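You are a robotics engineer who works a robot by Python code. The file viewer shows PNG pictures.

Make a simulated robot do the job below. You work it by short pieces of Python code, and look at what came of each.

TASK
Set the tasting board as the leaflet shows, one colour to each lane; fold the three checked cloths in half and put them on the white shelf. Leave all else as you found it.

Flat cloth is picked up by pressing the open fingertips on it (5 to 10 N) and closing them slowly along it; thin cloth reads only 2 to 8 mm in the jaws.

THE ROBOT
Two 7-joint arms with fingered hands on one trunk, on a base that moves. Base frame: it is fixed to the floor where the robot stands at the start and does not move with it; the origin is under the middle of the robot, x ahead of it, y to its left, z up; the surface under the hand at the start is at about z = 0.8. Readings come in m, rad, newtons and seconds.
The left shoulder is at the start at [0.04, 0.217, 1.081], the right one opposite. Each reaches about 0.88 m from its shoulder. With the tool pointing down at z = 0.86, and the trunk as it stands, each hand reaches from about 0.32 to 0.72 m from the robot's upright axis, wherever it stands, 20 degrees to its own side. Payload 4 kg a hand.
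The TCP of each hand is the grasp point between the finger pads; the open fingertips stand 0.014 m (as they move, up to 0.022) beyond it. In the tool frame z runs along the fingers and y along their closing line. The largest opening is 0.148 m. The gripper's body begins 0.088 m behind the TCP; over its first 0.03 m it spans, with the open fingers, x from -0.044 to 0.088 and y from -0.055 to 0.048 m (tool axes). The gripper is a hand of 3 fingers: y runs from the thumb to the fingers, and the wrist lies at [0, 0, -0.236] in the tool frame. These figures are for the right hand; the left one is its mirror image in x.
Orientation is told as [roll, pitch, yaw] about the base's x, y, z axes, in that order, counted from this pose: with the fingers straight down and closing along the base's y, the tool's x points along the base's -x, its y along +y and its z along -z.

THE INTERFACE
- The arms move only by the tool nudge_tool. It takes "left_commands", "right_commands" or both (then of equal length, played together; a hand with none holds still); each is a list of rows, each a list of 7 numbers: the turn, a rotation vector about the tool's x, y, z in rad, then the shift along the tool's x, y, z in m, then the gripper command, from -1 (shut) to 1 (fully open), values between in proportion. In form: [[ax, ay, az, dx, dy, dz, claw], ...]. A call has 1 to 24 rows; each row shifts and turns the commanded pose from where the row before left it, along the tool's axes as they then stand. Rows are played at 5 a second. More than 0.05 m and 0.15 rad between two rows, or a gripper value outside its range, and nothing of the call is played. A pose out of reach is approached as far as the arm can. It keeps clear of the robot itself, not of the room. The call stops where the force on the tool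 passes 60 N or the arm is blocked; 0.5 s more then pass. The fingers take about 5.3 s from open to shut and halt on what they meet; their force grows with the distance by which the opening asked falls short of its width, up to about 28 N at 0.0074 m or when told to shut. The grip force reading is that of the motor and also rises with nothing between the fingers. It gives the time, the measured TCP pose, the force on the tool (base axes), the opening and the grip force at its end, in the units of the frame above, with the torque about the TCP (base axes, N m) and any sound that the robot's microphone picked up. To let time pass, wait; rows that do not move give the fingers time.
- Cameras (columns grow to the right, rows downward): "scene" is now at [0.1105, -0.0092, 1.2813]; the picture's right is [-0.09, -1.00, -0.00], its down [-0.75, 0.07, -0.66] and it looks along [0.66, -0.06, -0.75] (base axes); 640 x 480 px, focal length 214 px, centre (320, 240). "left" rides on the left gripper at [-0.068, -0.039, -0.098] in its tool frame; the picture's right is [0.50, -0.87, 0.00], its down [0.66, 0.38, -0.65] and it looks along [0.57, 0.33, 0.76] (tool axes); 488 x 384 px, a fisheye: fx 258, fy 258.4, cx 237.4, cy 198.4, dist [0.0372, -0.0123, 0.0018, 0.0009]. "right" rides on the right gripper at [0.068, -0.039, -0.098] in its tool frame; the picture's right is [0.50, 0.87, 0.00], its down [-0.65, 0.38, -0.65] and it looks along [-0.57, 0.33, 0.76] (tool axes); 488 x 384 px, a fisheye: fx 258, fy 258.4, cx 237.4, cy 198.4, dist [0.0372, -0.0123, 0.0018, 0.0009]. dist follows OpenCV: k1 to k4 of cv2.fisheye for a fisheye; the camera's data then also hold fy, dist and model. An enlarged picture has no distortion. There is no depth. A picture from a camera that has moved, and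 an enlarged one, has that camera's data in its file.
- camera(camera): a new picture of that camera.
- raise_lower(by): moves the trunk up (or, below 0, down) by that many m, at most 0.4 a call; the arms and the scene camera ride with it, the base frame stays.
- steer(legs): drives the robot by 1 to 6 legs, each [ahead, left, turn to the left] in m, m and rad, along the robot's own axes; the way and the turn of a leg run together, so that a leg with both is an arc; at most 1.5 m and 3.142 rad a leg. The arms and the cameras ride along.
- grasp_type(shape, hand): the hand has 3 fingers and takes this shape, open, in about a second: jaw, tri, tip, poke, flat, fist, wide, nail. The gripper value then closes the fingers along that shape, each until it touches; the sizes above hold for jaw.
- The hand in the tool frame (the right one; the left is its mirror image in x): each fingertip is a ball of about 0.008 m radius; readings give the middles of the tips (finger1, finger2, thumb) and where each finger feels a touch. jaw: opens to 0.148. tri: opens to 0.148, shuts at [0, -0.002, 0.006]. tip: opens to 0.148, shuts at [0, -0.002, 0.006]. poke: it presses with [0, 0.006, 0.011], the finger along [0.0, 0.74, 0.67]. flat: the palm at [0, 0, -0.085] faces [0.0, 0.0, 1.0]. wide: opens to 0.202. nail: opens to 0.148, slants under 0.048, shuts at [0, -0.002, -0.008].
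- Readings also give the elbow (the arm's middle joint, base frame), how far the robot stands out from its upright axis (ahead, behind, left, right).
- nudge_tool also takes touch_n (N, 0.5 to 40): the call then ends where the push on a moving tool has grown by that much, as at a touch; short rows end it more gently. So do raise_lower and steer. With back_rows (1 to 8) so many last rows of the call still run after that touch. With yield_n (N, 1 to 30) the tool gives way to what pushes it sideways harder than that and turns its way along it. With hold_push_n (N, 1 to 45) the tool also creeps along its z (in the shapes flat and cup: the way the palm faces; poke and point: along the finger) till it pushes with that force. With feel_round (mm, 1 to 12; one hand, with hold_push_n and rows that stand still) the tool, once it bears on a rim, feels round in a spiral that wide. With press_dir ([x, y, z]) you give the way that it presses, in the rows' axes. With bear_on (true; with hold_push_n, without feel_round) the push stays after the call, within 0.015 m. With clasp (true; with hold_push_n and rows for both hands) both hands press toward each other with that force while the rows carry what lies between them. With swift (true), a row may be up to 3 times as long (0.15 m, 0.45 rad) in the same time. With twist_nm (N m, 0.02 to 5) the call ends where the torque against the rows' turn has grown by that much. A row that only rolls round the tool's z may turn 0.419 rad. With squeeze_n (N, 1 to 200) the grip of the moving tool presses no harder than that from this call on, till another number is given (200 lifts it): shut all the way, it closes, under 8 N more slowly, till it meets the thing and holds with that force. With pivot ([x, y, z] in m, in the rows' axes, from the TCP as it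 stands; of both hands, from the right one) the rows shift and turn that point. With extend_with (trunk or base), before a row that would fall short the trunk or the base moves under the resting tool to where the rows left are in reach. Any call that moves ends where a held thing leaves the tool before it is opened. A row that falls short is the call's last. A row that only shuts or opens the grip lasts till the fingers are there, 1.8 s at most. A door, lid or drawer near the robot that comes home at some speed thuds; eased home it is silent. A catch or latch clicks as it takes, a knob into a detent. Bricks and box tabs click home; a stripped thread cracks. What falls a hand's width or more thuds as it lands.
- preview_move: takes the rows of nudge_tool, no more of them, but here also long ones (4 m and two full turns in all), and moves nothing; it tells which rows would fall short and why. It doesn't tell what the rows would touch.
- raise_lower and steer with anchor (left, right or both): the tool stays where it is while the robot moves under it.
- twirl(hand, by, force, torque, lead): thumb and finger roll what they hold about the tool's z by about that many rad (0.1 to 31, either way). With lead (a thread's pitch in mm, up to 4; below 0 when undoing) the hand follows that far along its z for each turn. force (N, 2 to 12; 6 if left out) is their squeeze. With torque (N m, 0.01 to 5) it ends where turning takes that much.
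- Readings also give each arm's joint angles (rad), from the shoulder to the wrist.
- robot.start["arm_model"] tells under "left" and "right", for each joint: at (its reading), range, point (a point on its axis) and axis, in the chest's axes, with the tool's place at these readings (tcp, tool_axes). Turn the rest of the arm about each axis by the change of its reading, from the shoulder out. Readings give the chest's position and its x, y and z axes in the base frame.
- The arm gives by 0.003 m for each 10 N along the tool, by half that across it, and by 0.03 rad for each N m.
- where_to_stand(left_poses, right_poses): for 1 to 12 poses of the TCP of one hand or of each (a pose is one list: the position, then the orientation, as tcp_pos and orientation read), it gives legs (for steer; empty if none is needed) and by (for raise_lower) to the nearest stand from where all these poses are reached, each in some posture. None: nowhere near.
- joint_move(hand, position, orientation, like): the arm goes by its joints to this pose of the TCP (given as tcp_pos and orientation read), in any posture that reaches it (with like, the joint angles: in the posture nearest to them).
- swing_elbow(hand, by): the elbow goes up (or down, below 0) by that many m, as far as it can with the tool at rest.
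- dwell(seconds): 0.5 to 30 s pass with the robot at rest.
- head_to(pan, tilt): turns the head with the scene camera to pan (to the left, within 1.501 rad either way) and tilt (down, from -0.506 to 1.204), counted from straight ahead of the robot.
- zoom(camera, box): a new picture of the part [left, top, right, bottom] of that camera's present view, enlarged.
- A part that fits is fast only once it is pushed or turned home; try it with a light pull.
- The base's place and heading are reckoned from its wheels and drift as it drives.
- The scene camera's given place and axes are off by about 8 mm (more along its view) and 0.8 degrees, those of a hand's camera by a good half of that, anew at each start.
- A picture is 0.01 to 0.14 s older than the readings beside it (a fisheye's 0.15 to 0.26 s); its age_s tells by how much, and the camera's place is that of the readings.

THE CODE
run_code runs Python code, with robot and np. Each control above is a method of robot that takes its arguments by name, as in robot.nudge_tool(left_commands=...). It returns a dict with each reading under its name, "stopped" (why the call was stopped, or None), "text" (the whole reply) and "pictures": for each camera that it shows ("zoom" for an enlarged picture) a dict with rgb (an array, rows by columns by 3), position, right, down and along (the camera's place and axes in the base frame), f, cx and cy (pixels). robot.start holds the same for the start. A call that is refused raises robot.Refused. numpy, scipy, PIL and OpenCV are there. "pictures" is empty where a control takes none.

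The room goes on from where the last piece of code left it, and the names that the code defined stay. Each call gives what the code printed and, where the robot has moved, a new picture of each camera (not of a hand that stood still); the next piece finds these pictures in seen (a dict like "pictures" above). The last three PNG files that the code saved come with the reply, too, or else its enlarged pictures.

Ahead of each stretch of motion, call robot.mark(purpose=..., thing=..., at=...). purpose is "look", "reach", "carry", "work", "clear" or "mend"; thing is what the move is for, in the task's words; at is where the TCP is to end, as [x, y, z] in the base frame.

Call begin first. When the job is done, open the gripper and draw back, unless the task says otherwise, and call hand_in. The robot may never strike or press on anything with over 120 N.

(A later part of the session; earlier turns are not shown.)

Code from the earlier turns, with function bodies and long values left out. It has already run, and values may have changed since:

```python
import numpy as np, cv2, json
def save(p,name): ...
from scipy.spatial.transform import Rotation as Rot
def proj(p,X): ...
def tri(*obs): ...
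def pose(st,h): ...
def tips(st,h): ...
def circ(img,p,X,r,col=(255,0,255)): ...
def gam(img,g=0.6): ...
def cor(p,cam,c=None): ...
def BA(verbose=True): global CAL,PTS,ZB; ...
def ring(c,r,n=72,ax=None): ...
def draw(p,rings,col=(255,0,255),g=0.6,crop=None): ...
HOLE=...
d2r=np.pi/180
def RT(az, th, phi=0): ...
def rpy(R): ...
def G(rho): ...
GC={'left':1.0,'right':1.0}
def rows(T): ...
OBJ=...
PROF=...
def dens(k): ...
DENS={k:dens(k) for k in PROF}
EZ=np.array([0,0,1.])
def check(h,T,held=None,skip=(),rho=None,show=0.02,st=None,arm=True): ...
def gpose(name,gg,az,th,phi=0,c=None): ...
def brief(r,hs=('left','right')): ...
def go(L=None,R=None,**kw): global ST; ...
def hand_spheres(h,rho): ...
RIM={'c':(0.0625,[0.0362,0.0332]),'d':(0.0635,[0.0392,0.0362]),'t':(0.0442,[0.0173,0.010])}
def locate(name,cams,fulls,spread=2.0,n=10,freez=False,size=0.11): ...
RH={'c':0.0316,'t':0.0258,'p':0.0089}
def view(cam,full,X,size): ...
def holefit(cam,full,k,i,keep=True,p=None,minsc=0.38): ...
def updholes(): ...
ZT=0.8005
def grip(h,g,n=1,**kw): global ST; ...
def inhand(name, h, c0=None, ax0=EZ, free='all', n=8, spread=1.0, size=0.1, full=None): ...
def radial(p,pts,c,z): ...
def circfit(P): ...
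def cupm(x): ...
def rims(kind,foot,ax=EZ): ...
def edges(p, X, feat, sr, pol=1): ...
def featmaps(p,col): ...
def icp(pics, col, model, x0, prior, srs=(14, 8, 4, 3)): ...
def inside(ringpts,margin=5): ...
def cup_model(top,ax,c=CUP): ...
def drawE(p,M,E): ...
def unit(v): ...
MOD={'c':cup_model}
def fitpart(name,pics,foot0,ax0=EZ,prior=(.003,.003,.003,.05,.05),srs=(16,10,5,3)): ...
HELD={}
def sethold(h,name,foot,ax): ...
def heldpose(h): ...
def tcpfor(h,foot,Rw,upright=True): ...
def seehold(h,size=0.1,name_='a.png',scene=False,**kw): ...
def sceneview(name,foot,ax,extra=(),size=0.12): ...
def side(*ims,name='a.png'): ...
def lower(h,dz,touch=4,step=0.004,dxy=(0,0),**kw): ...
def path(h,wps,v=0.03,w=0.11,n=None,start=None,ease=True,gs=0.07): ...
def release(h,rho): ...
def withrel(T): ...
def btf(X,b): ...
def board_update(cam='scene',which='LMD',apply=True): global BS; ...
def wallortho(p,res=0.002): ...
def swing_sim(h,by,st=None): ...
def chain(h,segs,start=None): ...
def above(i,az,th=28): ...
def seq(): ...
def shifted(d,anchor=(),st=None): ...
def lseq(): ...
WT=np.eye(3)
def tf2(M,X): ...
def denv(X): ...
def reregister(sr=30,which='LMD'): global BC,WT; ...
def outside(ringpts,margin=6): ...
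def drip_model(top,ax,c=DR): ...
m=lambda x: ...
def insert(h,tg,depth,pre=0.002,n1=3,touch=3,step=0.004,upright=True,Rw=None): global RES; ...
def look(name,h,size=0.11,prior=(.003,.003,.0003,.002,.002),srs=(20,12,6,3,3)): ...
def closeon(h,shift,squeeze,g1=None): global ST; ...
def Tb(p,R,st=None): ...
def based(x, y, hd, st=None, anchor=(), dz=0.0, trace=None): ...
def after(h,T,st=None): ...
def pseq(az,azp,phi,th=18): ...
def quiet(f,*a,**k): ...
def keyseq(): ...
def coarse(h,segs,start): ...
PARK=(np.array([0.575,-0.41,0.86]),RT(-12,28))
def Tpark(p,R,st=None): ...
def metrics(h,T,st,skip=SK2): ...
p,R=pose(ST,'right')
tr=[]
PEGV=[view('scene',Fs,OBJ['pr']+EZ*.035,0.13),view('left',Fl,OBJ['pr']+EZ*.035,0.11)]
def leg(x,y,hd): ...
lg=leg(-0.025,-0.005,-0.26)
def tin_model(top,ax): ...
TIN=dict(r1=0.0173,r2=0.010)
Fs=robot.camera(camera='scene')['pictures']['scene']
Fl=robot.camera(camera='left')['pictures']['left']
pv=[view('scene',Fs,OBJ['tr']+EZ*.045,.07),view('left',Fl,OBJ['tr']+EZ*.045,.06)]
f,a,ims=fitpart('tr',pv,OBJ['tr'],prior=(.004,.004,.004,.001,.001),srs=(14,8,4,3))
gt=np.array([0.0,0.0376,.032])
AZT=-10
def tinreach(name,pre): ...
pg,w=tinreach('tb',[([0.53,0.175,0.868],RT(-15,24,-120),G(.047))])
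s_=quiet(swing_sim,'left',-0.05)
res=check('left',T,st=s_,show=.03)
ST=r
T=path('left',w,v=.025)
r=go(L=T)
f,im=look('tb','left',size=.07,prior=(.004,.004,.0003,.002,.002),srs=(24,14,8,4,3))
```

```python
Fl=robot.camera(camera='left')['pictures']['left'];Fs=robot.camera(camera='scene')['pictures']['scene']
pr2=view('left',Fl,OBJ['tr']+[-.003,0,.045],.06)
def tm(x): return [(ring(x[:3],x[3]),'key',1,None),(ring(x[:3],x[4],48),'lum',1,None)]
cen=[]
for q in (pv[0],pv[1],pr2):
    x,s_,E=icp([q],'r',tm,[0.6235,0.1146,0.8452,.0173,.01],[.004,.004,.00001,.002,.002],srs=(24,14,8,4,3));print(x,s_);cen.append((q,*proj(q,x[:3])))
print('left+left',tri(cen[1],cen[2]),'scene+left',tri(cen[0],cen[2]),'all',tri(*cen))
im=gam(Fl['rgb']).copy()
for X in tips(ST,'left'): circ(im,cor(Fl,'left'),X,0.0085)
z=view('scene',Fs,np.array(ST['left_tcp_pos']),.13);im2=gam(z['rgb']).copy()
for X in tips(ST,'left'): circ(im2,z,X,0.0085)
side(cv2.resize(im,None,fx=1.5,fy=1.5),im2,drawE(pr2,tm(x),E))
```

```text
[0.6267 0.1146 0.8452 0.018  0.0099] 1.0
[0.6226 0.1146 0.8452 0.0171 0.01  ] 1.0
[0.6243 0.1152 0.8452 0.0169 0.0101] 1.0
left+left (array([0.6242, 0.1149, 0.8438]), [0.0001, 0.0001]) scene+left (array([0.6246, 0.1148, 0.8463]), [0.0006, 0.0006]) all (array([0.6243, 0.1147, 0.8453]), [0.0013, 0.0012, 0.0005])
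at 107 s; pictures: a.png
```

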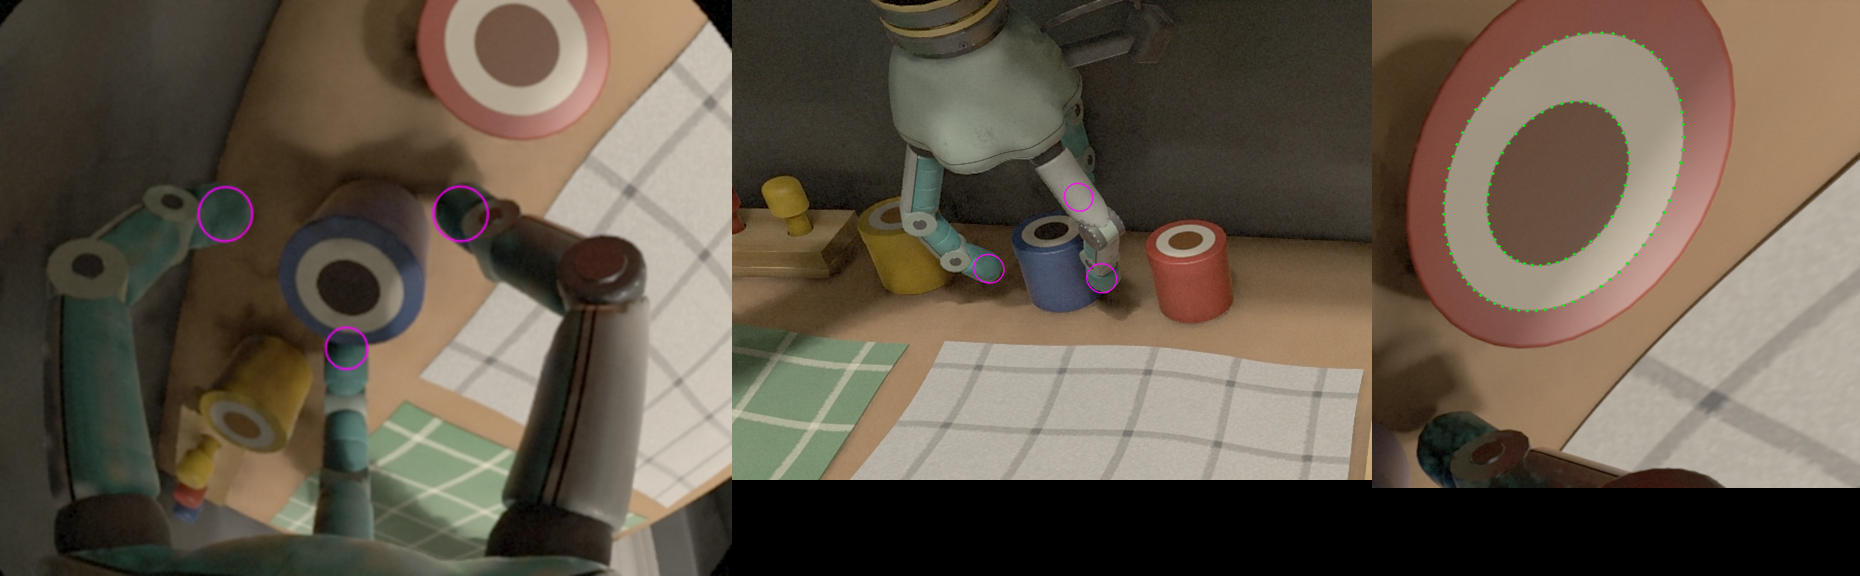

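```python
TIN.update(r1=0.0171,r2=0.0101);RIM['t']=(0.044,RIM['t'][1])
OBJ['tr']=np.array([0.6243,0.1148,ZT]);OBJ['ty']=OBJ['ty']+[-.003,-.001,0]
f,im=look('tb','left',size=.07,prior=(.004,.004,.0005,.002,.002),srs=(14,8,4,3));OBJ['tb']=f
p,R=pose(ST,'left');r=closeon('left',[*(f-p)[:2]+[0.0003,0],-0.0004],6,G(.039))
sethold('left','tb',f,EZ);im0=seehold('left',size=.07,srs=(16,10,5,3,3));print(HELD['left'])
def tincarry(i,azp=-63,th=14):
    tg=np.r_[HOLE['t'][i],ZB];f,a=heldpose('left');h='left';w=[tcpfor(h,f+[-.012,-.003,.011],RT(AZT,17,-120),False),tcpfor(h,[0.52,f[1]*.6+0.04,ZT+.030],RT(-25,23,-120),False)]
    if i>0: w+=[tcpfor(h,[0.40,0.05,ZB+.014],RT(-52,16,-120),False),tcpfor(h,[0.365,-0.05,ZB+.014],RT(azp,th,-120),False)]
    else: w+=[tcpfor(h,[0.41,0.06,ZB+.014],RT(-50,16,-120),False),tcpfor(h,[0.382,-0.005,ZB+.010],RT(azp,th,-120),False)]
    if i>0: w+=[tcpfor(h,tg+[-.016,.035,.010],RT(azp,th,-120),False)]
    return tg,path(h,w+[tcpfor(h,tg+EZ*.004,RT(azp,th,-120))],v=.035)
tg,T=tincarry(2);res=check('left',T,held=HELD['left'],rho=.032,show=.03)
print(robot.preview_move(left_commands=rows(T)[:24])['text']);side(im,im0)
```

```text
tb top [0.6372 0.1964 0.8448] foot [0.6367 0.1965 0.8008] axis [ 0.0104 -0.0008  0.9999] inl 1.0
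  off mm [-3.5 -1.3  0.3] tcp-foot [0.0036 0.0014 0.0375]
t 108.5 stopped None
  left [0.6375, 0.1961, 0.8377] [0.12, -0.213, -0.714] F [-0.2, 0.3, 0.2] w 0.0428 gf 5.5 elb [0.374, 0.393, 1.017] q [1.707, 0.918, -1.499, 1.504, -2.257, 1.892, -2.04]
  > left_touch: [[-0.0204, 0.0104, 0.0054], [0.0216, 0.0122, 0.0066], [0.0002, -0.0232, 0.0074]]
  > left joints allow a turn about the tool's z of: [1.047, -5.411]
  > stops so far: 1
  tips [[-0.0246, 0.0155, 0.0059], [0.0266, 0.0158, 0.0063], [-0.0003, -0.0298, 0.0065]]
tb top [0.6376 0.1961 0.8455] foot [0.6374 0.1963 0.8015] axis [ 0.0028 -0.0041  1.    ] inl 1.0
  moved in hand mm [ 0.7 -0.2  0.7] tilt [ 0.003 -0.004 -0.   ]
('tb', array([ 0.0078, -0.0041,  0.0351]), array([-0.2161,  0.1156, -0.9695]))
left 20 rows {'shelf': (0.0102, 'wrist', 3), 'wall': (0.0116, 'f0', 0), 'table': (0.0009, 'held', 0), 'board': (0.003, 'held', 20), 'cb': (0.0189, 'held', 20), 'cr': (0.0294, 'f1', 20), 'db': (0.0133, 'held', 20), 'dy': (0.018, 'f0', 11), 'dr': (0.0182, 'f1', 19), 'tr': (0.0219, 'f2', 0)}
  q end [ 1.7647 -0.012  -1.4415  1.5947 -2.1182  1.8284 -1.887 ] elbow [0.4116 0.068  1.052 ] ikerr 0.0 q5-7 max [2.2792 1.9245 2.0438]
every row is in reach
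left fingertips at the last pose, as now bent (base frame): [[0.393, -0.282, 0.863], [0.398, -0.231, 0.852], [0.351, -0.256, 0.852]]
at 109 s; pictures: scene, left, a.png
```

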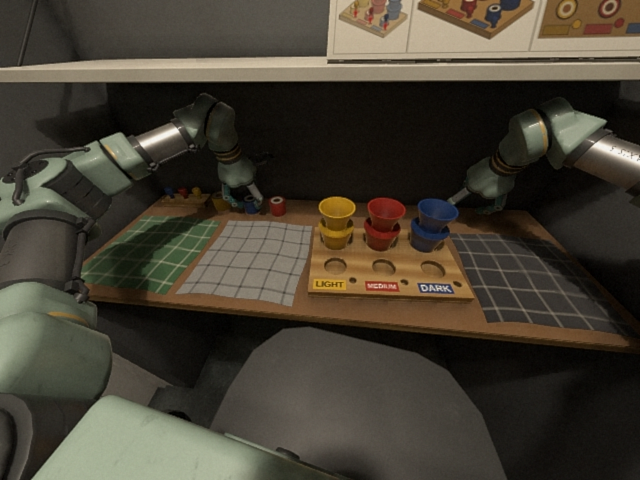

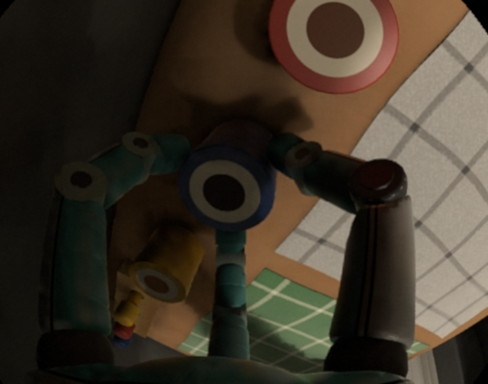

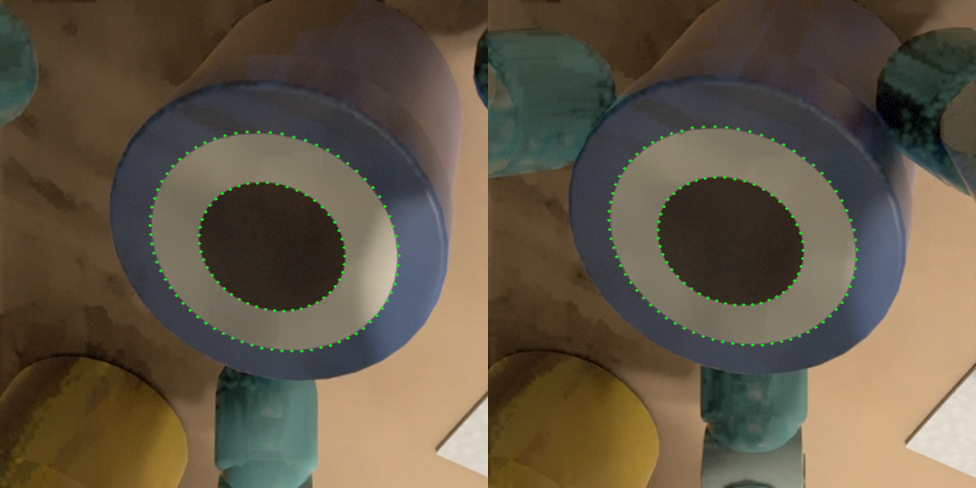

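```python
def tincarry(i,azp=-63,th=14):
    tg=np.r_[HOLE['t'][i],ZB];f,a=heldpose('left');h='left';w=[tcpfor(h,f+[-.010,-.002,.010],RT(AZT,19,-120),False),tcpfor(h,[0.52,f[1]*.6+0.04,ZT+.028],RT(-25,25,-120),False)]
    if i>0: w+=[tcpfor(h,[0.40,0.05,ZB+.014],RT(-52,16,-120),False),tcpfor(h,[0.365,-0.05,ZB+.014],RT(azp,th,-120),False)]
    else: w+=[tcpfor(h,[0.41,0.06,ZB+.014],RT(-50,16,-120),False),tcpfor(h,[0.382,-0.005,ZB+.010],RT(azp,th,-120),False)]
    if i>0: w+=[tcpfor(h,tg+[-.016,.035,.010],RT(azp,th,-120),False)]
    return tg,path(h,w+[tcpfor(h,tg+EZ*.004,RT(azp,th,-120))],v=.035)
tg,T=tincarry(2);res=check('left',T,held=HELD['left'],rho=.032,show=.02)
robot.mark(purpose='carry',thing='blue tin',at=(T[-1][0]-EZ*.018).tolist())
r=go(L=T)
def hover(name,tg,rh,size=.07,srs=(24,14,8,4,3),**kw):
    im=seehold('left',size=size,srs=srs,**kw);f,a=heldpose('left');print('foot - hole mm',(f-tg)*1000,HELD['left'])
    F=robot.camera(camera='left')['pictures']['left'];p=view('left',F,tg,max(rh*3.5,.05));P=PROF[name[0]]
    im2=draw(p,[ring(tg,rh,60)]);
    for q in proj(p,ring(f,P[0][1],40,a)): cv2.circle(im2,(int(q[0]*16),int(q[1]*16)),14,(0,255,0),-1,cv2.LINE_AA,4)
    side(im,im2,sceneview(name,f,a,[ring(tg,rh,60)],size=.08))
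hover('tb',tg,RH['t']);board_update('left',apply=False);board_update('scene',apply=False)
```

```text
left 20 rows {'shelf': (0.0165, 'wrist', 3), 'wall': (0.0116, 'f0', 0), 'table': (0.0009, 'held', 0), 'board': (0.003, 'held', 20), 'cb': (0.0189, 'held', 20), 'db': (0.0133, 'held', 20), 'dy': (0.0173, 'f0', 11), 'dr': (0.0182, 'f1', 19)}
  q end [ 1.7657 -0.0119 -1.4428  1.5947 -2.1164  1.8266 -1.8862] elbow [0.4116 0.068  1.0524] ikerr 0.0 q5-7 max [2.2969 1.9213 2.0438]
left err mm [ 1.2 -0.7 -1.4] rot [ 0.009 -0.002  0.   ]
t 113.8 stopped None
  left [0.3798, -0.2555, 0.8618] [0.12, -0.209, -1.635] F [0.0, -0.2, -0.4] w 0.0428 gf 5.7 elb [0.408, 0.068, 1.055] q [1.761, -0.01, -1.442, 1.599, -2.129, 1.834, -1.89]
  > left_touch: [[-0.0206, 0.0114, 0.005], [0.0215, 0.0117, 0.0051], [-0.0005, -0.0231, 0.0073]]
  > left joints allow a turn about the tool's z of: [1.222, -5.236]
  > stops so far: 1
tb top [ 0.3795 -0.2556  0.8699] foot [ 0.3801 -0.2556  0.8259] axis [-0.014  -0.0001  0.9999] inl 1.0
  moved in hand mm [ 0.2 -0.5  0.3] tilt [-0.012  0.009 -0.   ]
foot - hole mm [ 1.4179 -0.8541  2.9241] ('tb', array([ 0.0073, -0.0039,  0.0349]), array([-0.2084,  0.1032, -0.9726]))
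no labels
scene board shift mm/mrad [-1.1  0.8 -4.5] 12 pts rms 0.23
at 114 s; pictures: scene, left, a.png
```

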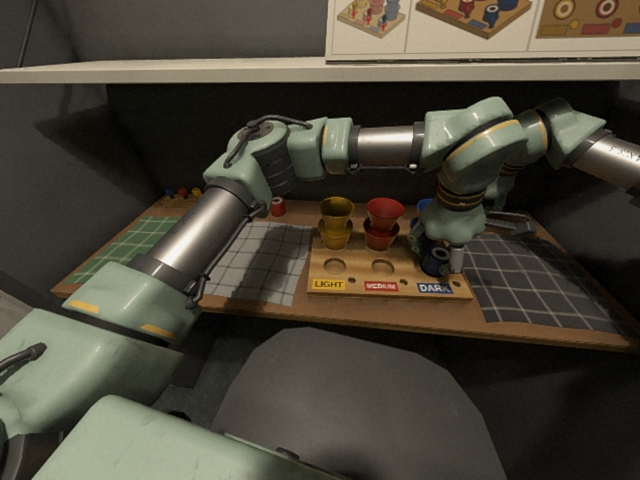

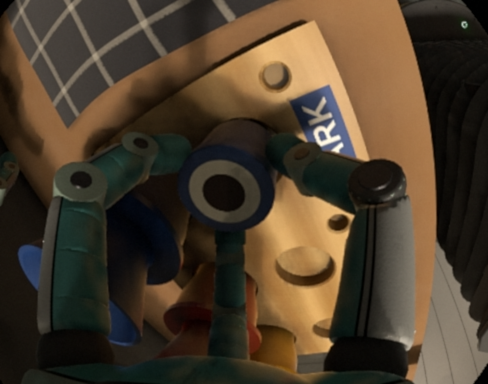

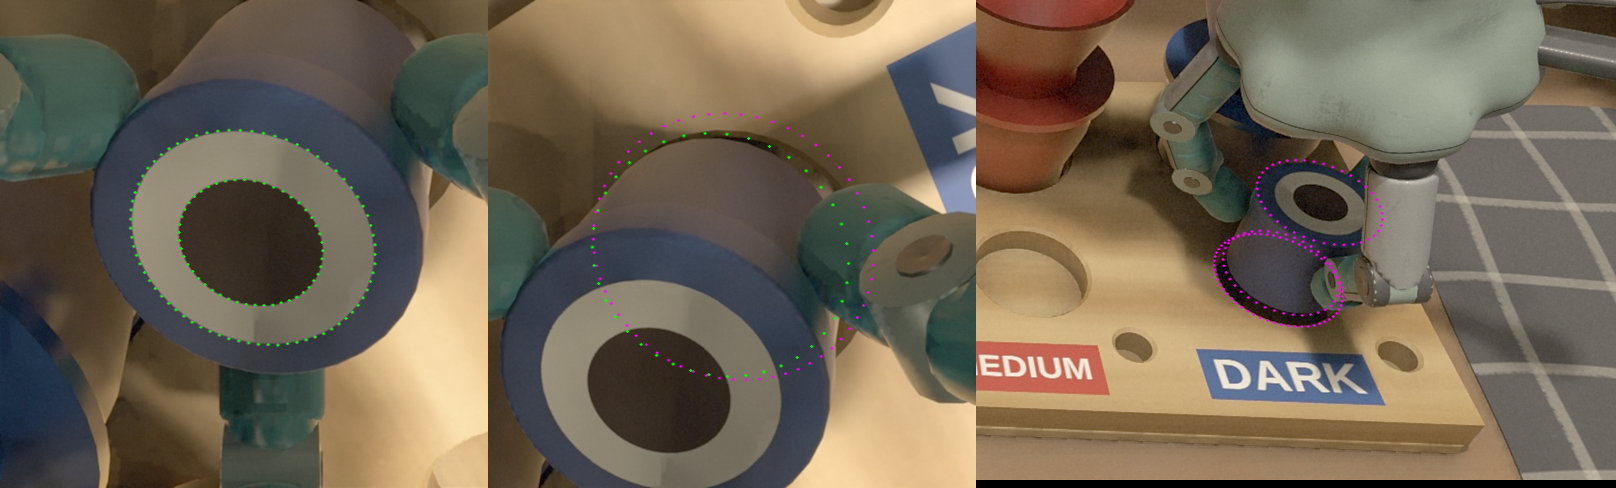

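```python
Fl=robot.camera(camera='left')['pictures']['left'];ims=[];ds=[]
for k,i in (('p',2),('p',1),('t',1)):
    x,im=holefit('left',Fl,k,i,keep=False);ims.append(im);ds.append(x-HOLE[k][i])
side(*ims,name='b.png')
```

```text
left p 2 [ 0.3399 -0.2859] [1.5 2.4] 0.57
left p 1 [ 0.3465 -0.1808] [1.2 2.5] 0.62
left t 1 [ 0.3867 -0.1469] [1.3 2.7] 0.43
at 114 s; pictures: b.png
```

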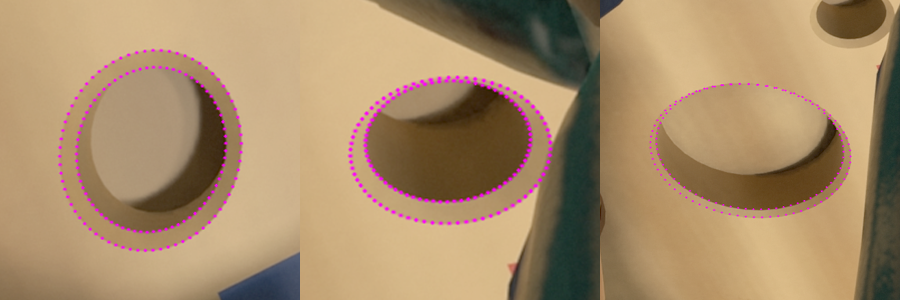

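```python
tg2=tg+np.r_[np.mean(ds,0),0]
r=insert('left',tg2,0.0138,pre=0.002,n1=2)
hover('tb',tg2,RH['t'],srs=(14,8,4,3));print(tips(ST,'left'))
```

```text
left 6 rows {'shelf': (0.0399, 'elbow', 0)}
  q end [ 1.7264  0.001  -1.4526  1.6122 -2.1368  1.819  -1.8813] elbow [0.4155 0.0693 1.0389] ikerr 0.0 q5-7 max [2.1368 1.8376 1.9   ]
left err mm [-0.5 -0.3 10.9] rot [ 0.001 -0.004 -0.001]
t 115.3 stopped stopped in row 5 (left hand): the force on the tool changed by as much as was asked; the commanded pose now lies on the row's line, as far along as the tool got
  left [0.3797, -0.2524, 0.856] [0.11, -0.209, -1.634] F [-0.6, 0.0, -0.9] w 0.0446 gf 5.5 elb [0.409, 0.072, 1.051] q [1.751, 0.0, -1.447, 1.609, -2.126, 1.827, -1.885]
  > left_touch: [[-0.0203, 0.011, 0.0044], [0.0222, 0.012, 0.0057], [-0.0003, -0.023, 0.006]]
  > left joints allow a turn about the tool's z of: [1.222, -5.236]
  > stops so far: 1
  > stopped in row 5 (left hand): the force on the tool changed by as much as was asked; the commanded pose now lies on the row's line, as far along as the tool got
tb top [ 0.3793 -0.2529  0.8642] foot [ 0.3798 -0.2526  0.8202] axis [-0.0115 -0.0057  0.9999] inl 1.0
  moved in hand mm [ 0.1 -0.1  0.1] tilt [-0.007 -0.005 -0.   ]
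foot - hole mm [-0.2583 -0.3601 -2.8118] ('tb', array([ 0.0072, -0.0037,  0.0349]), array([-0.2137,  0.0962, -0.9721]))
[[ 0.3922 -0.2783  0.8571]
 [ 0.3962 -0.2291  0.8468]
 [ 0.3507 -0.2529  0.8465]]
at 115 s; pictures: scene, left, a.png
```

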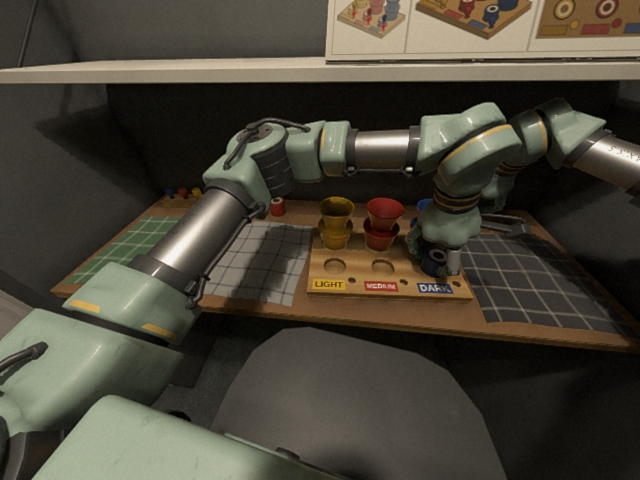

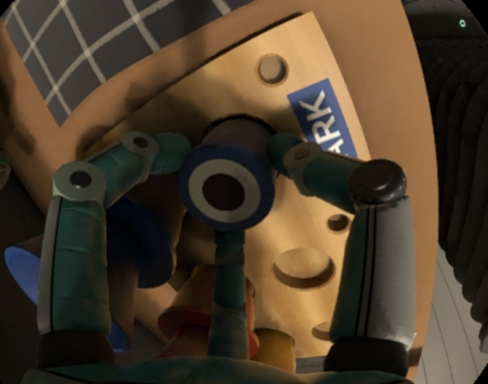

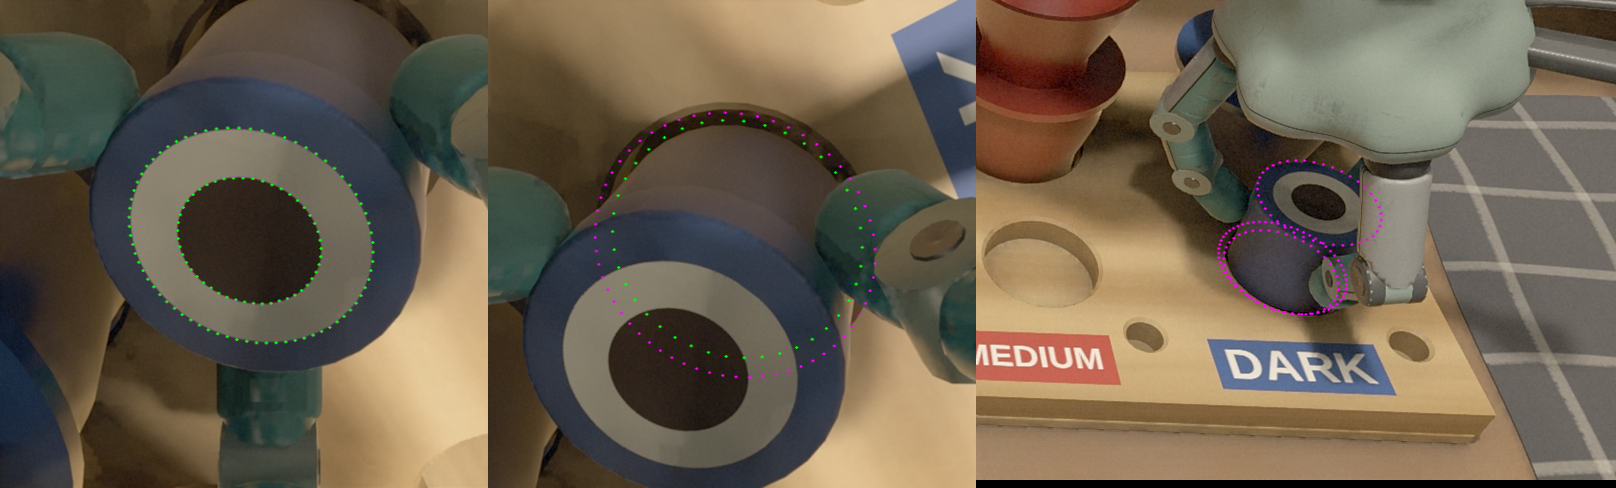

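```python
Fl=robot.camera(camera='left')['pictures']['left'];ims=[];ds=[]
for k,i in (('p',2),('p',1),('t',1)):
    x,im=holefit('left',Fl,k,i,keep=False);ims.append(im);ds.append(x-HOLE[k][i])
board_update('scene',apply=False)
Fs=robot.camera(camera='scene')['pictures']['scene']
f,a=heldpose('left');zs=view('scene',Fs,f+EZ*.02,.06);zl_=view('left',Fl,f+EZ*.01,.07)
fitpart('tb',[zs],f,a,prior=(.003,.003,.0001,.001,.001),srs=(10,5,3))
side(cv2.resize(gam(zl_['rgb']),None,fx=1.5,fy=1.5),cv2.resize(gam(zs['rgb']),None,fx=1.5,fy=1.5))
print(ST['text'])
```

```text
left p 2 [ 0.3387 -0.287 ] [0.3 1.2] 0.58
left p 1 [ 0.3453 -0.1818] [0.1 1.4] 0.62
left t 1 [ 0.3856 -0.148 ] [0.2 1.7] 0.42
scene board shift mm/mrad [-1.   0.9 -4.5] 12 pts rms 0.19
tb top [ 0.3796 -0.2531  0.8642] foot [ 0.3801 -0.2528  0.8202] axis [-0.0118 -0.0055  0.9999] inl 0.57
t: 115.3
left_tcp_pos: [0.3797, -0.2524, 0.856]
left_orientation: [0.11, -0.209, -1.634]
left_contact_force: [-0.6, 0.0, -0.9]
left_wrist_torque: [-0.02, -0.13, 0.02]
left_width: 0.0446
left_gripper_force: 5.5
left_shape: jaw
left_fingertips: [[-0.0247, 0.0136, 0.0056], [0.0257, 0.0145, 0.0056], [-0.0003, -0.0298, 0.0065]]
left_touch: [[-0.0203, 0.011, 0.0044], [0.0222, 0.012, 0.0057], [-0.0003, -0.023, 0.006]]
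left_joint angles: [1.751, 0.0, -1.447, 1.609, -2.126, 1.827, -1.885]
left_elbow: [0.409, 0.072, 1.051]
right_tcp_pos: [0.578, -0.4084, 0.86]
right_orientation: [-0.487, 0.005, 1.367]
right_contact_force: [0.0, 1.4, -0.5]
right_wrist_torque: [-0.17, -0.03, -0.1]
right_width: 0.0644
right_gripper_force: 0.0
right_shape: jaw
right_fingertips: [[0.0346, 0.0206, 0.0062], [-0.0352, 0.0198, 0.0057], [-0.0001, -0.04, 0.0057]]
right_joint angles: [1.721, 0.63, -1.536, 1.388, -2.279, 1.607, 0.25]
right_elbow: [0.211, -0.49, 1.03]
left joints allow a turn about the tool's z of: [1.222, -5.236]
trunk travel left (down, up): [-0.152, 0.354]
robot x, y, heading: [-0.0237, -0.0091, -0.263]
stands out: [0.73, 0.28, 0.28, 0.48]
chest position: [-0.019, -0.0106, 0.981]
chest axes: [[0.9674, -0.253, -0.005], [0.253, 0.9675, 0.0014], [0.0045, -0.0026, 1.0]]
head pan, tilt: [0.25, 0.75]
stops so far: 1
stopped in row 5 (left hand): the force on the tool changed by as much as was asked; the commanded pose now lies on the row's line, as far along as the tool got
at 115 s; pictures: a.png
```

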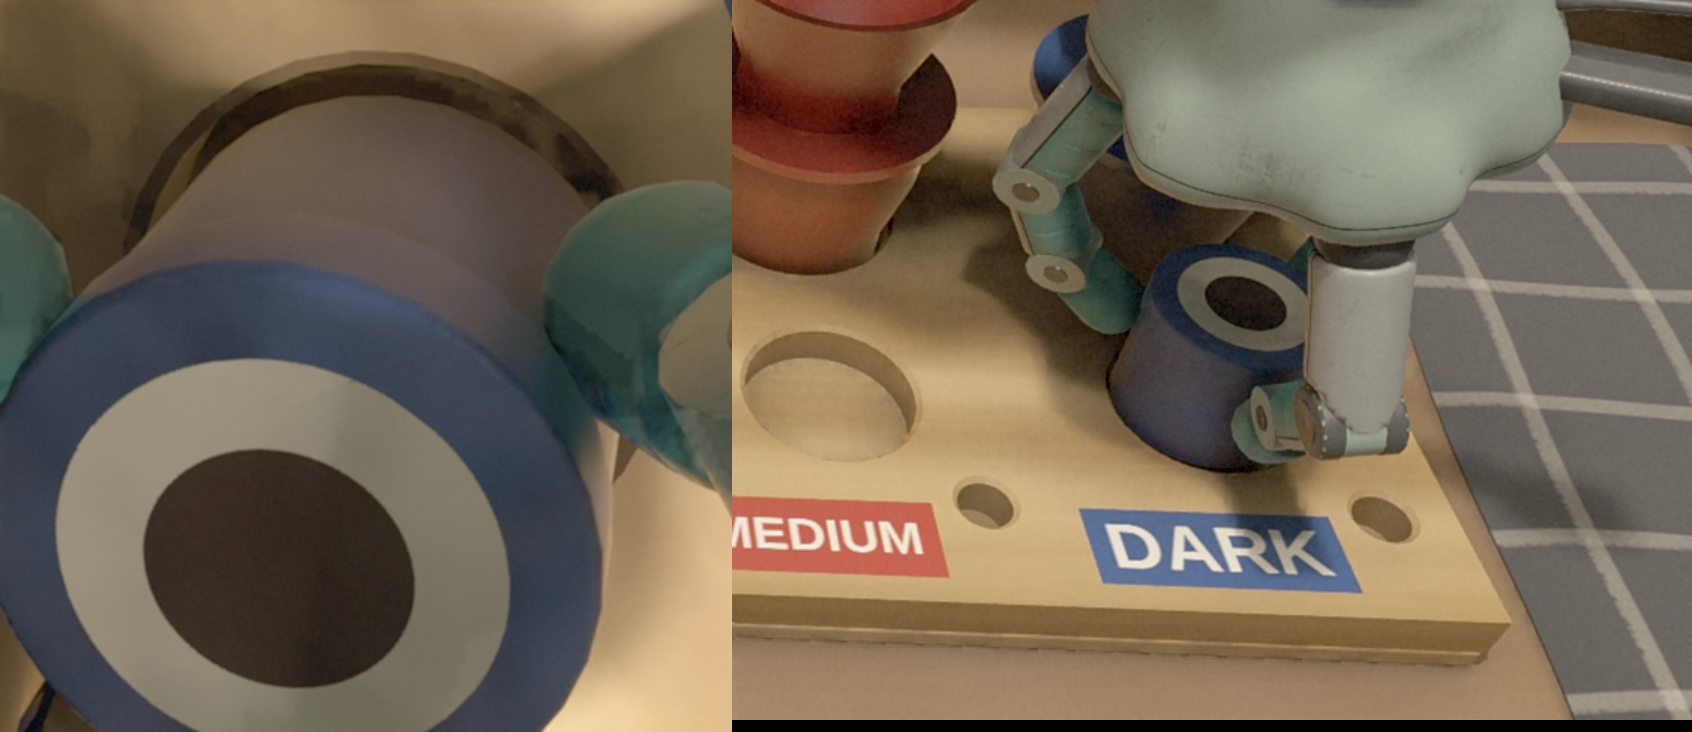

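```python
r=lower('left',0.0108,touch=4,dxy=(-0.0006,-0.0009))
hover('tb',tg,RH['t'],srs=(14,8,4,3));print(tips(ST,'left'))
```

```text
left err mm [0.4 0.3 0.2] rot [-0.    -0.002  0.   ]
t 116.4 stopped None
  left [0.3795, -0.253, 0.8454] [0.112, -0.209, -1.634] F [0.2, -0.1, 0.6] w 0.045 gf 5.6 elb [0.411, 0.071, 1.044] q [1.733, -0.002, -1.459, 1.618, -2.138, 1.812, -1.871]
  > left_touch: [[-0.0197, 0.0116, 0.0034], [0.0222, 0.0118, 0.0058], [0.0002, -0.0232, 0.0059]]
  > left joints allow a turn about the tool's z of: [1.222, -5.236]
  > stops so far: 1
tb top [ 0.3792 -0.253   0.8539] foot [ 0.3792 -0.2538  0.8099] axis [-0.0008  0.0181  0.9998] inl 1.0
  moved in hand mm [-0.4 -0.5  0.3] tilt [ 0.013  0.024 -0.   ]
foot - hole mm [  0.5166   1.0079 -13.113 ] ('tb', array([ 0.0066, -0.0041,  0.0347]), array([-0.1899,  0.1079, -0.9759]))
[[ 0.392  -0.2788  0.8466]
 [ 0.396  -0.2297  0.8362]
 [ 0.3504 -0.2534  0.8376]]
at 116 s; pictures: scene, left, a.png
```

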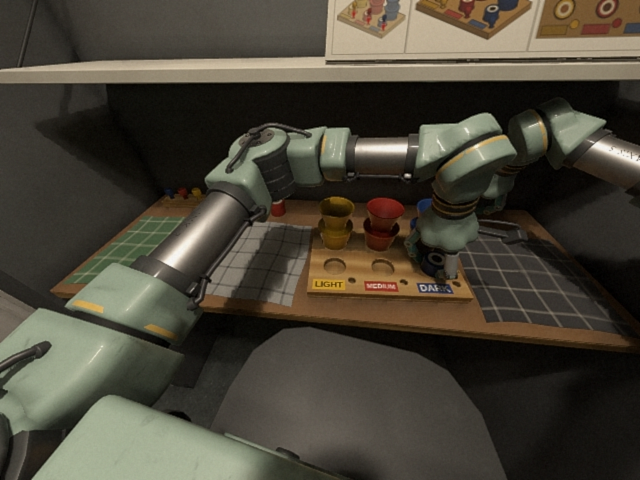

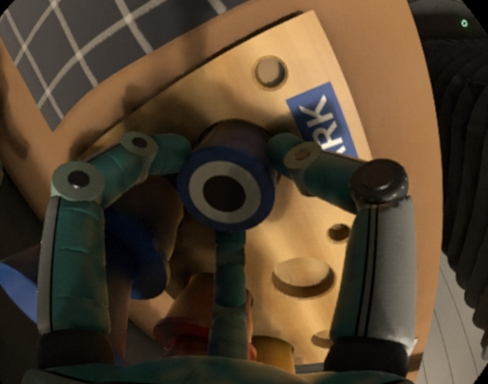

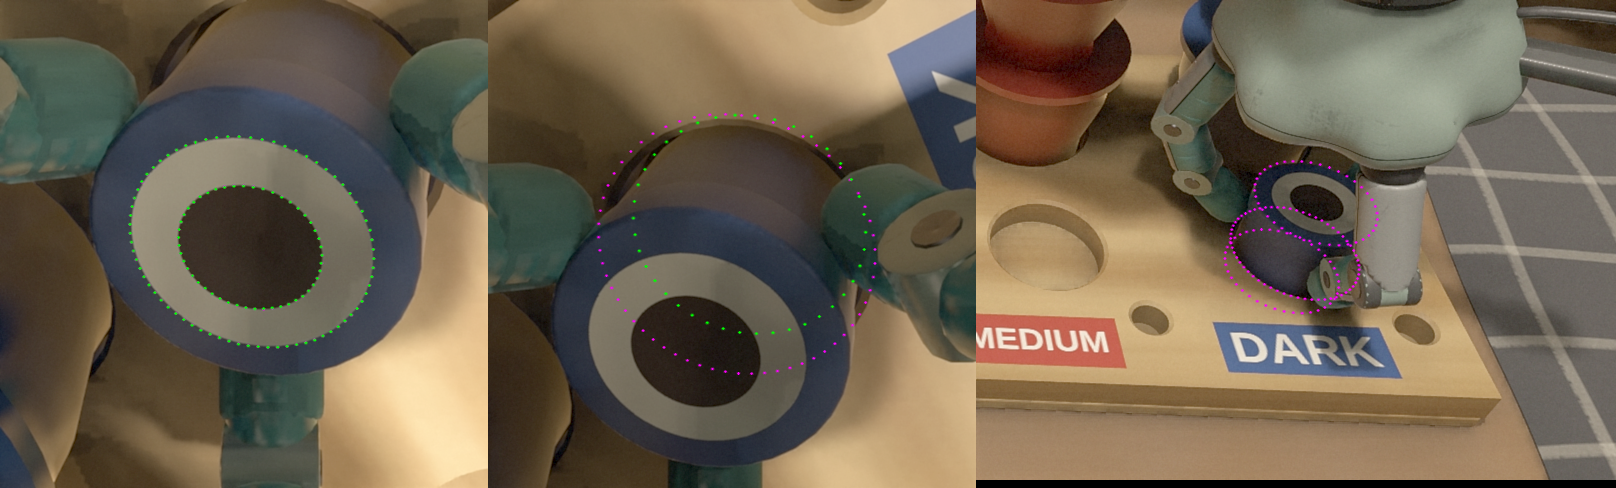

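```python
OBJ['tb']=np.r_[HOLE['t'][2],ZB-.0137]
def back_from_tin(p,R,i):
    w=[(p+[0,0,.004],R,G(.038)),(p+[-.004,.002,.036],R,G(.04))]
    if i>0: w+=[(np.array([0.36,max(p[1]+.06,-0.1),0.888]),RT(-63,14,-120),G(.042))]
    return w+[(np.array([0.385,0.04,0.885]),RT(-50,17,-120),G(.044))]
def donext(name,w_of,prev,rho_open,g_end=None):
    p,R=pose(ST,'left');pg,w=w_of(p,R)
    res=check('left',path('left',w,v=.04,start=release('left',rho_open))[3:],show=.02)
    assert min(v[0] for v in res.values())>0.0025
    robot.mark(purpose='clear',thing=prev,at=w[1][0].tolist())
    grip('left',G(rho_open));HELD.pop('left');p,R=pose(ST,'left');pg,w=w_of(p,R)
    robot.mark(purpose='reach',thing=name,at=pg.tolist())
    return go(L=path('left',w,v=.04))
r=donext('red tin',lambda p,R:tinreach('tr',back_from_tin(p,R,2)+[([0.50,0.11,0.87],RT(-22,25,-120),G(.045))]),'blue tin',.036)
f,im=look('tr','left',size=.07,prior=(.004,.004,.0005,.002,.002),srs=(24,14,8,4,3));side(im,sceneview('tb',OBJ['tb'],EZ))
```

```text
left 17 rows {'shelf': (0.0178, 'wrist', 14), 'wall': (0.0157, 'f0', 17), 'table': (0.0182, 'f2', 17), 'db': (0.0175, 'f0', 1), 'dr': (0.0127, 'f1', 1), 'tr': (0.0092, 'f1', 17), 'tb': (0.0188, 'f1', 0)}
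  q end [ 1.6998  0.7754 -1.4928  1.5474 -2.2893  1.9232 -1.8684] elbow [0.4038 0.3452 1.0173] ikerr 0.0 q5-7 max [2.3929 1.9566 1.896 ]
t 117.6 stopped None
  left [0.3793, -0.2532, 0.8453] [0.112, -0.209, -1.634] F [0.4, 0.2, 0.1] w 0.0554 gf 0.1 elb [0.411, 0.071, 1.044] q [1.733, -0.002, -1.459, 1.618, -2.138, 1.812, -1.871]
  > left_mean force: [0.23, -0.02, 0.55]
  > right_mean force: [0.3, 1.14, -0.64]
  > left joints allow a turn about the tool's z of: [1.222, -5.236]
  > stops so far: 1
  tips [[-0.0299, 0.0163, 0.0058], [0.0311, 0.018, 0.0062], [0.0, -0.0363, 0.0056]] torque [-0.01, 0.07, -0.03]
left err mm [-0.6  1.1 -2.8] rot [-0.008  0.004  0.004]
t 122.8 stopped None
  left [0.6237, 0.1159, 0.8353] [0.115, -0.213, -0.705] F [-0.3, 0.6, -0.6] w 0.0677 gf 0.1 elb [0.399, 0.349, 1.019] q [1.7, 0.78, -1.497, 1.553, -2.278, 1.908, -1.854]
  > left joints allow a turn about the tool's z of: [1.222, -5.236]
  > stops so far: 1
tr top [0.6247 0.1137 0.8456] foot [0.6247 0.1137 0.8016] axis [ 0.0006 -0.0004  1.    ] inl 0.99
  off mm [ 0.4 -1.1  1.1] tcp-foot [-0.001   0.0022  0.0337]
at 123 s; pictures: scene, left, a.png
```

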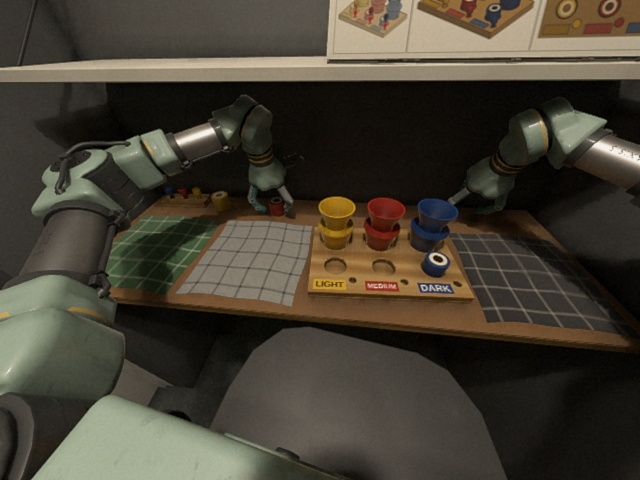

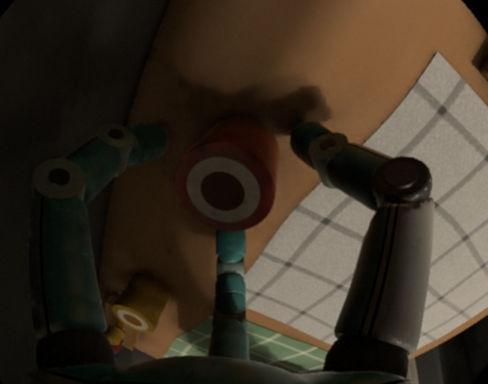

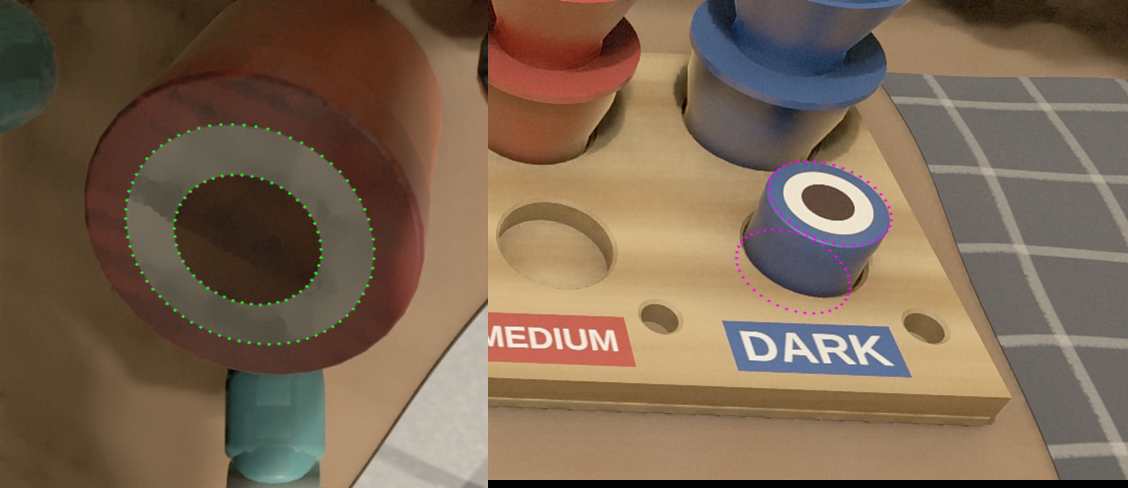

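```python
def picktin(name,f,i,word):
    OBJ[name]=f;p,R=pose(ST,'left');r=closeon('left',f+[0.0003,0,0.0372]-p,6,G(.039))
    sethold('left',name,f,EZ);im0=seehold('left',size=.07,srs=(16,10,5,3,3));print(HELD['left'])
    tg,T=tincarry(i);res=check('left',T,held=HELD['left'],rho=.032,show=.02)
    assert r['left_gripper_force']>4 and min(v[0] for k,v in res.items() if k!='table')>0.002
    robot.mark(purpose='carry',thing=word,at=(T[-1][0]-EZ*.018).tolist())
    go(L=T);return tg
def holeoff(ks):
    Fl=robot.camera(camera='left')['pictures']['left'];ds=[];ims=[]
    for k,i in ks:
        x,im=holefit('left',Fl,k,i,keep=False);ds.append(x-HOLE[k][i]);ims.append(im)
    side(*ims,name='b.png');return np.array(ds)
tg=picktin('tr',f,1,'red tin')
hover('tr',tg,RH['t']);ds=holeoff([('p',1),('p',0),('t',0)]);board_update(apply=False)
```

```text
t 124.4 stopped None
  left [0.625, 0.1136, 0.838] [0.115, -0.213, -0.705] F [0.0, 0.3, -0.5] w 0.0446 gf 6.0 elb [0.4, 0.346, 1.0211] q [1.707, 0.771, -1.499, 1.543, -2.276, 1.911, -1.857]
  > left_touch: [[-0.0212, 0.0133, 0.0052], [0.0196, 0.0116, 0.0061], [-0.0012, -0.0239, 0.0059]]
  > left joints allow a turn about the tool's z of: [1.222, -5.236]
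  > stops so far: 1
  tips [[-0.0264, 0.0152, 0.0058], [0.025, 0.0155, 0.0036], [-0.0001, -0.029, 0.006]]
tr top [0.6264 0.1127 0.8452] foot [0.6264 0.1129 0.8012] axis [-0.0007 -0.0058  1.    ] inl 1.0
  moved in hand mm [ 1.7 -0.8 -0.4] tilt [-0.001 -0.006 -0.   ]
('tr', array([ 0.0063, -0.0038,  0.0361]), array([-0.2145,  0.1073, -0.9708]))
left 17 rows {'shelf': (0.0163, 'wrist', 3), 'wall': (0.0146, 'f0', 0), 'table': (0.0005, 'held', 0), 'board': (0.003, 'held', 17), 'cr': (0.019, 'held', 17), 'dy': (0.0174, 'f1', 17), 'dr': (0.0134, 'held', 17)}
  q end [ 1.7592  0.2742 -1.4119  1.9227 -2.0841  1.8539 -1.8529] elbow [0.4331 0.1705 1.0486] ikerr 0.0 q5-7 max [2.3301 1.9174 1.8615]
left err mm [-1.3 -0.1  0.1] rot [ 0.003  0.004 -0.002]
t 129.0 stopped None
  left [0.384, -0.1481, 0.8639] [0.106, -0.213, -1.634] F [-0.3, 0.0, -0.4] w 0.0446 gf 6.5 elb [0.43, 0.171, 1.049] q [1.745, 0.278, -1.398, 1.932, -2.1, 1.871, -1.857]
  > left_touch: [[-0.0215, 0.0121, 0.0047], [0.0194, 0.012, 0.0062], [0.0004, -0.0248, 0.006]]
  > left joints allow a turn about the tool's z of: [1.222, -5.411]
  > stops so far: 1
tr top [ 0.3838 -0.1498  0.8715] foot [ 0.3837 -0.1499  0.8275] axis [0.0016 0.0015 1.    ] inl 1.0
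  moved in hand mm [-0.3 -0.3  0.4] tilt [-0.002  0.005  0.   ]
foot - hole mm [-1.7024 -0.2194  4.4659] ('tr', array([ 0.006 , -0.004 ,  0.0358]), array([-0.2099,  0.1049, -0.9721]))
left p 1 [ 0.3452 -0.1815] [-0.1  1.7] 0.62
left p 0 [ 0.3518 -0.077 ] [-0.3  1. ] 0.62
left t 0 [ 0.3919 -0.0434] [-0.5  1.1] 0.46
scene board shift mm/mrad [-1.1  0.9 -4.3] 12 pts rms 0.2
at 129 s; pictures: scene, left, a.png, b.png
```

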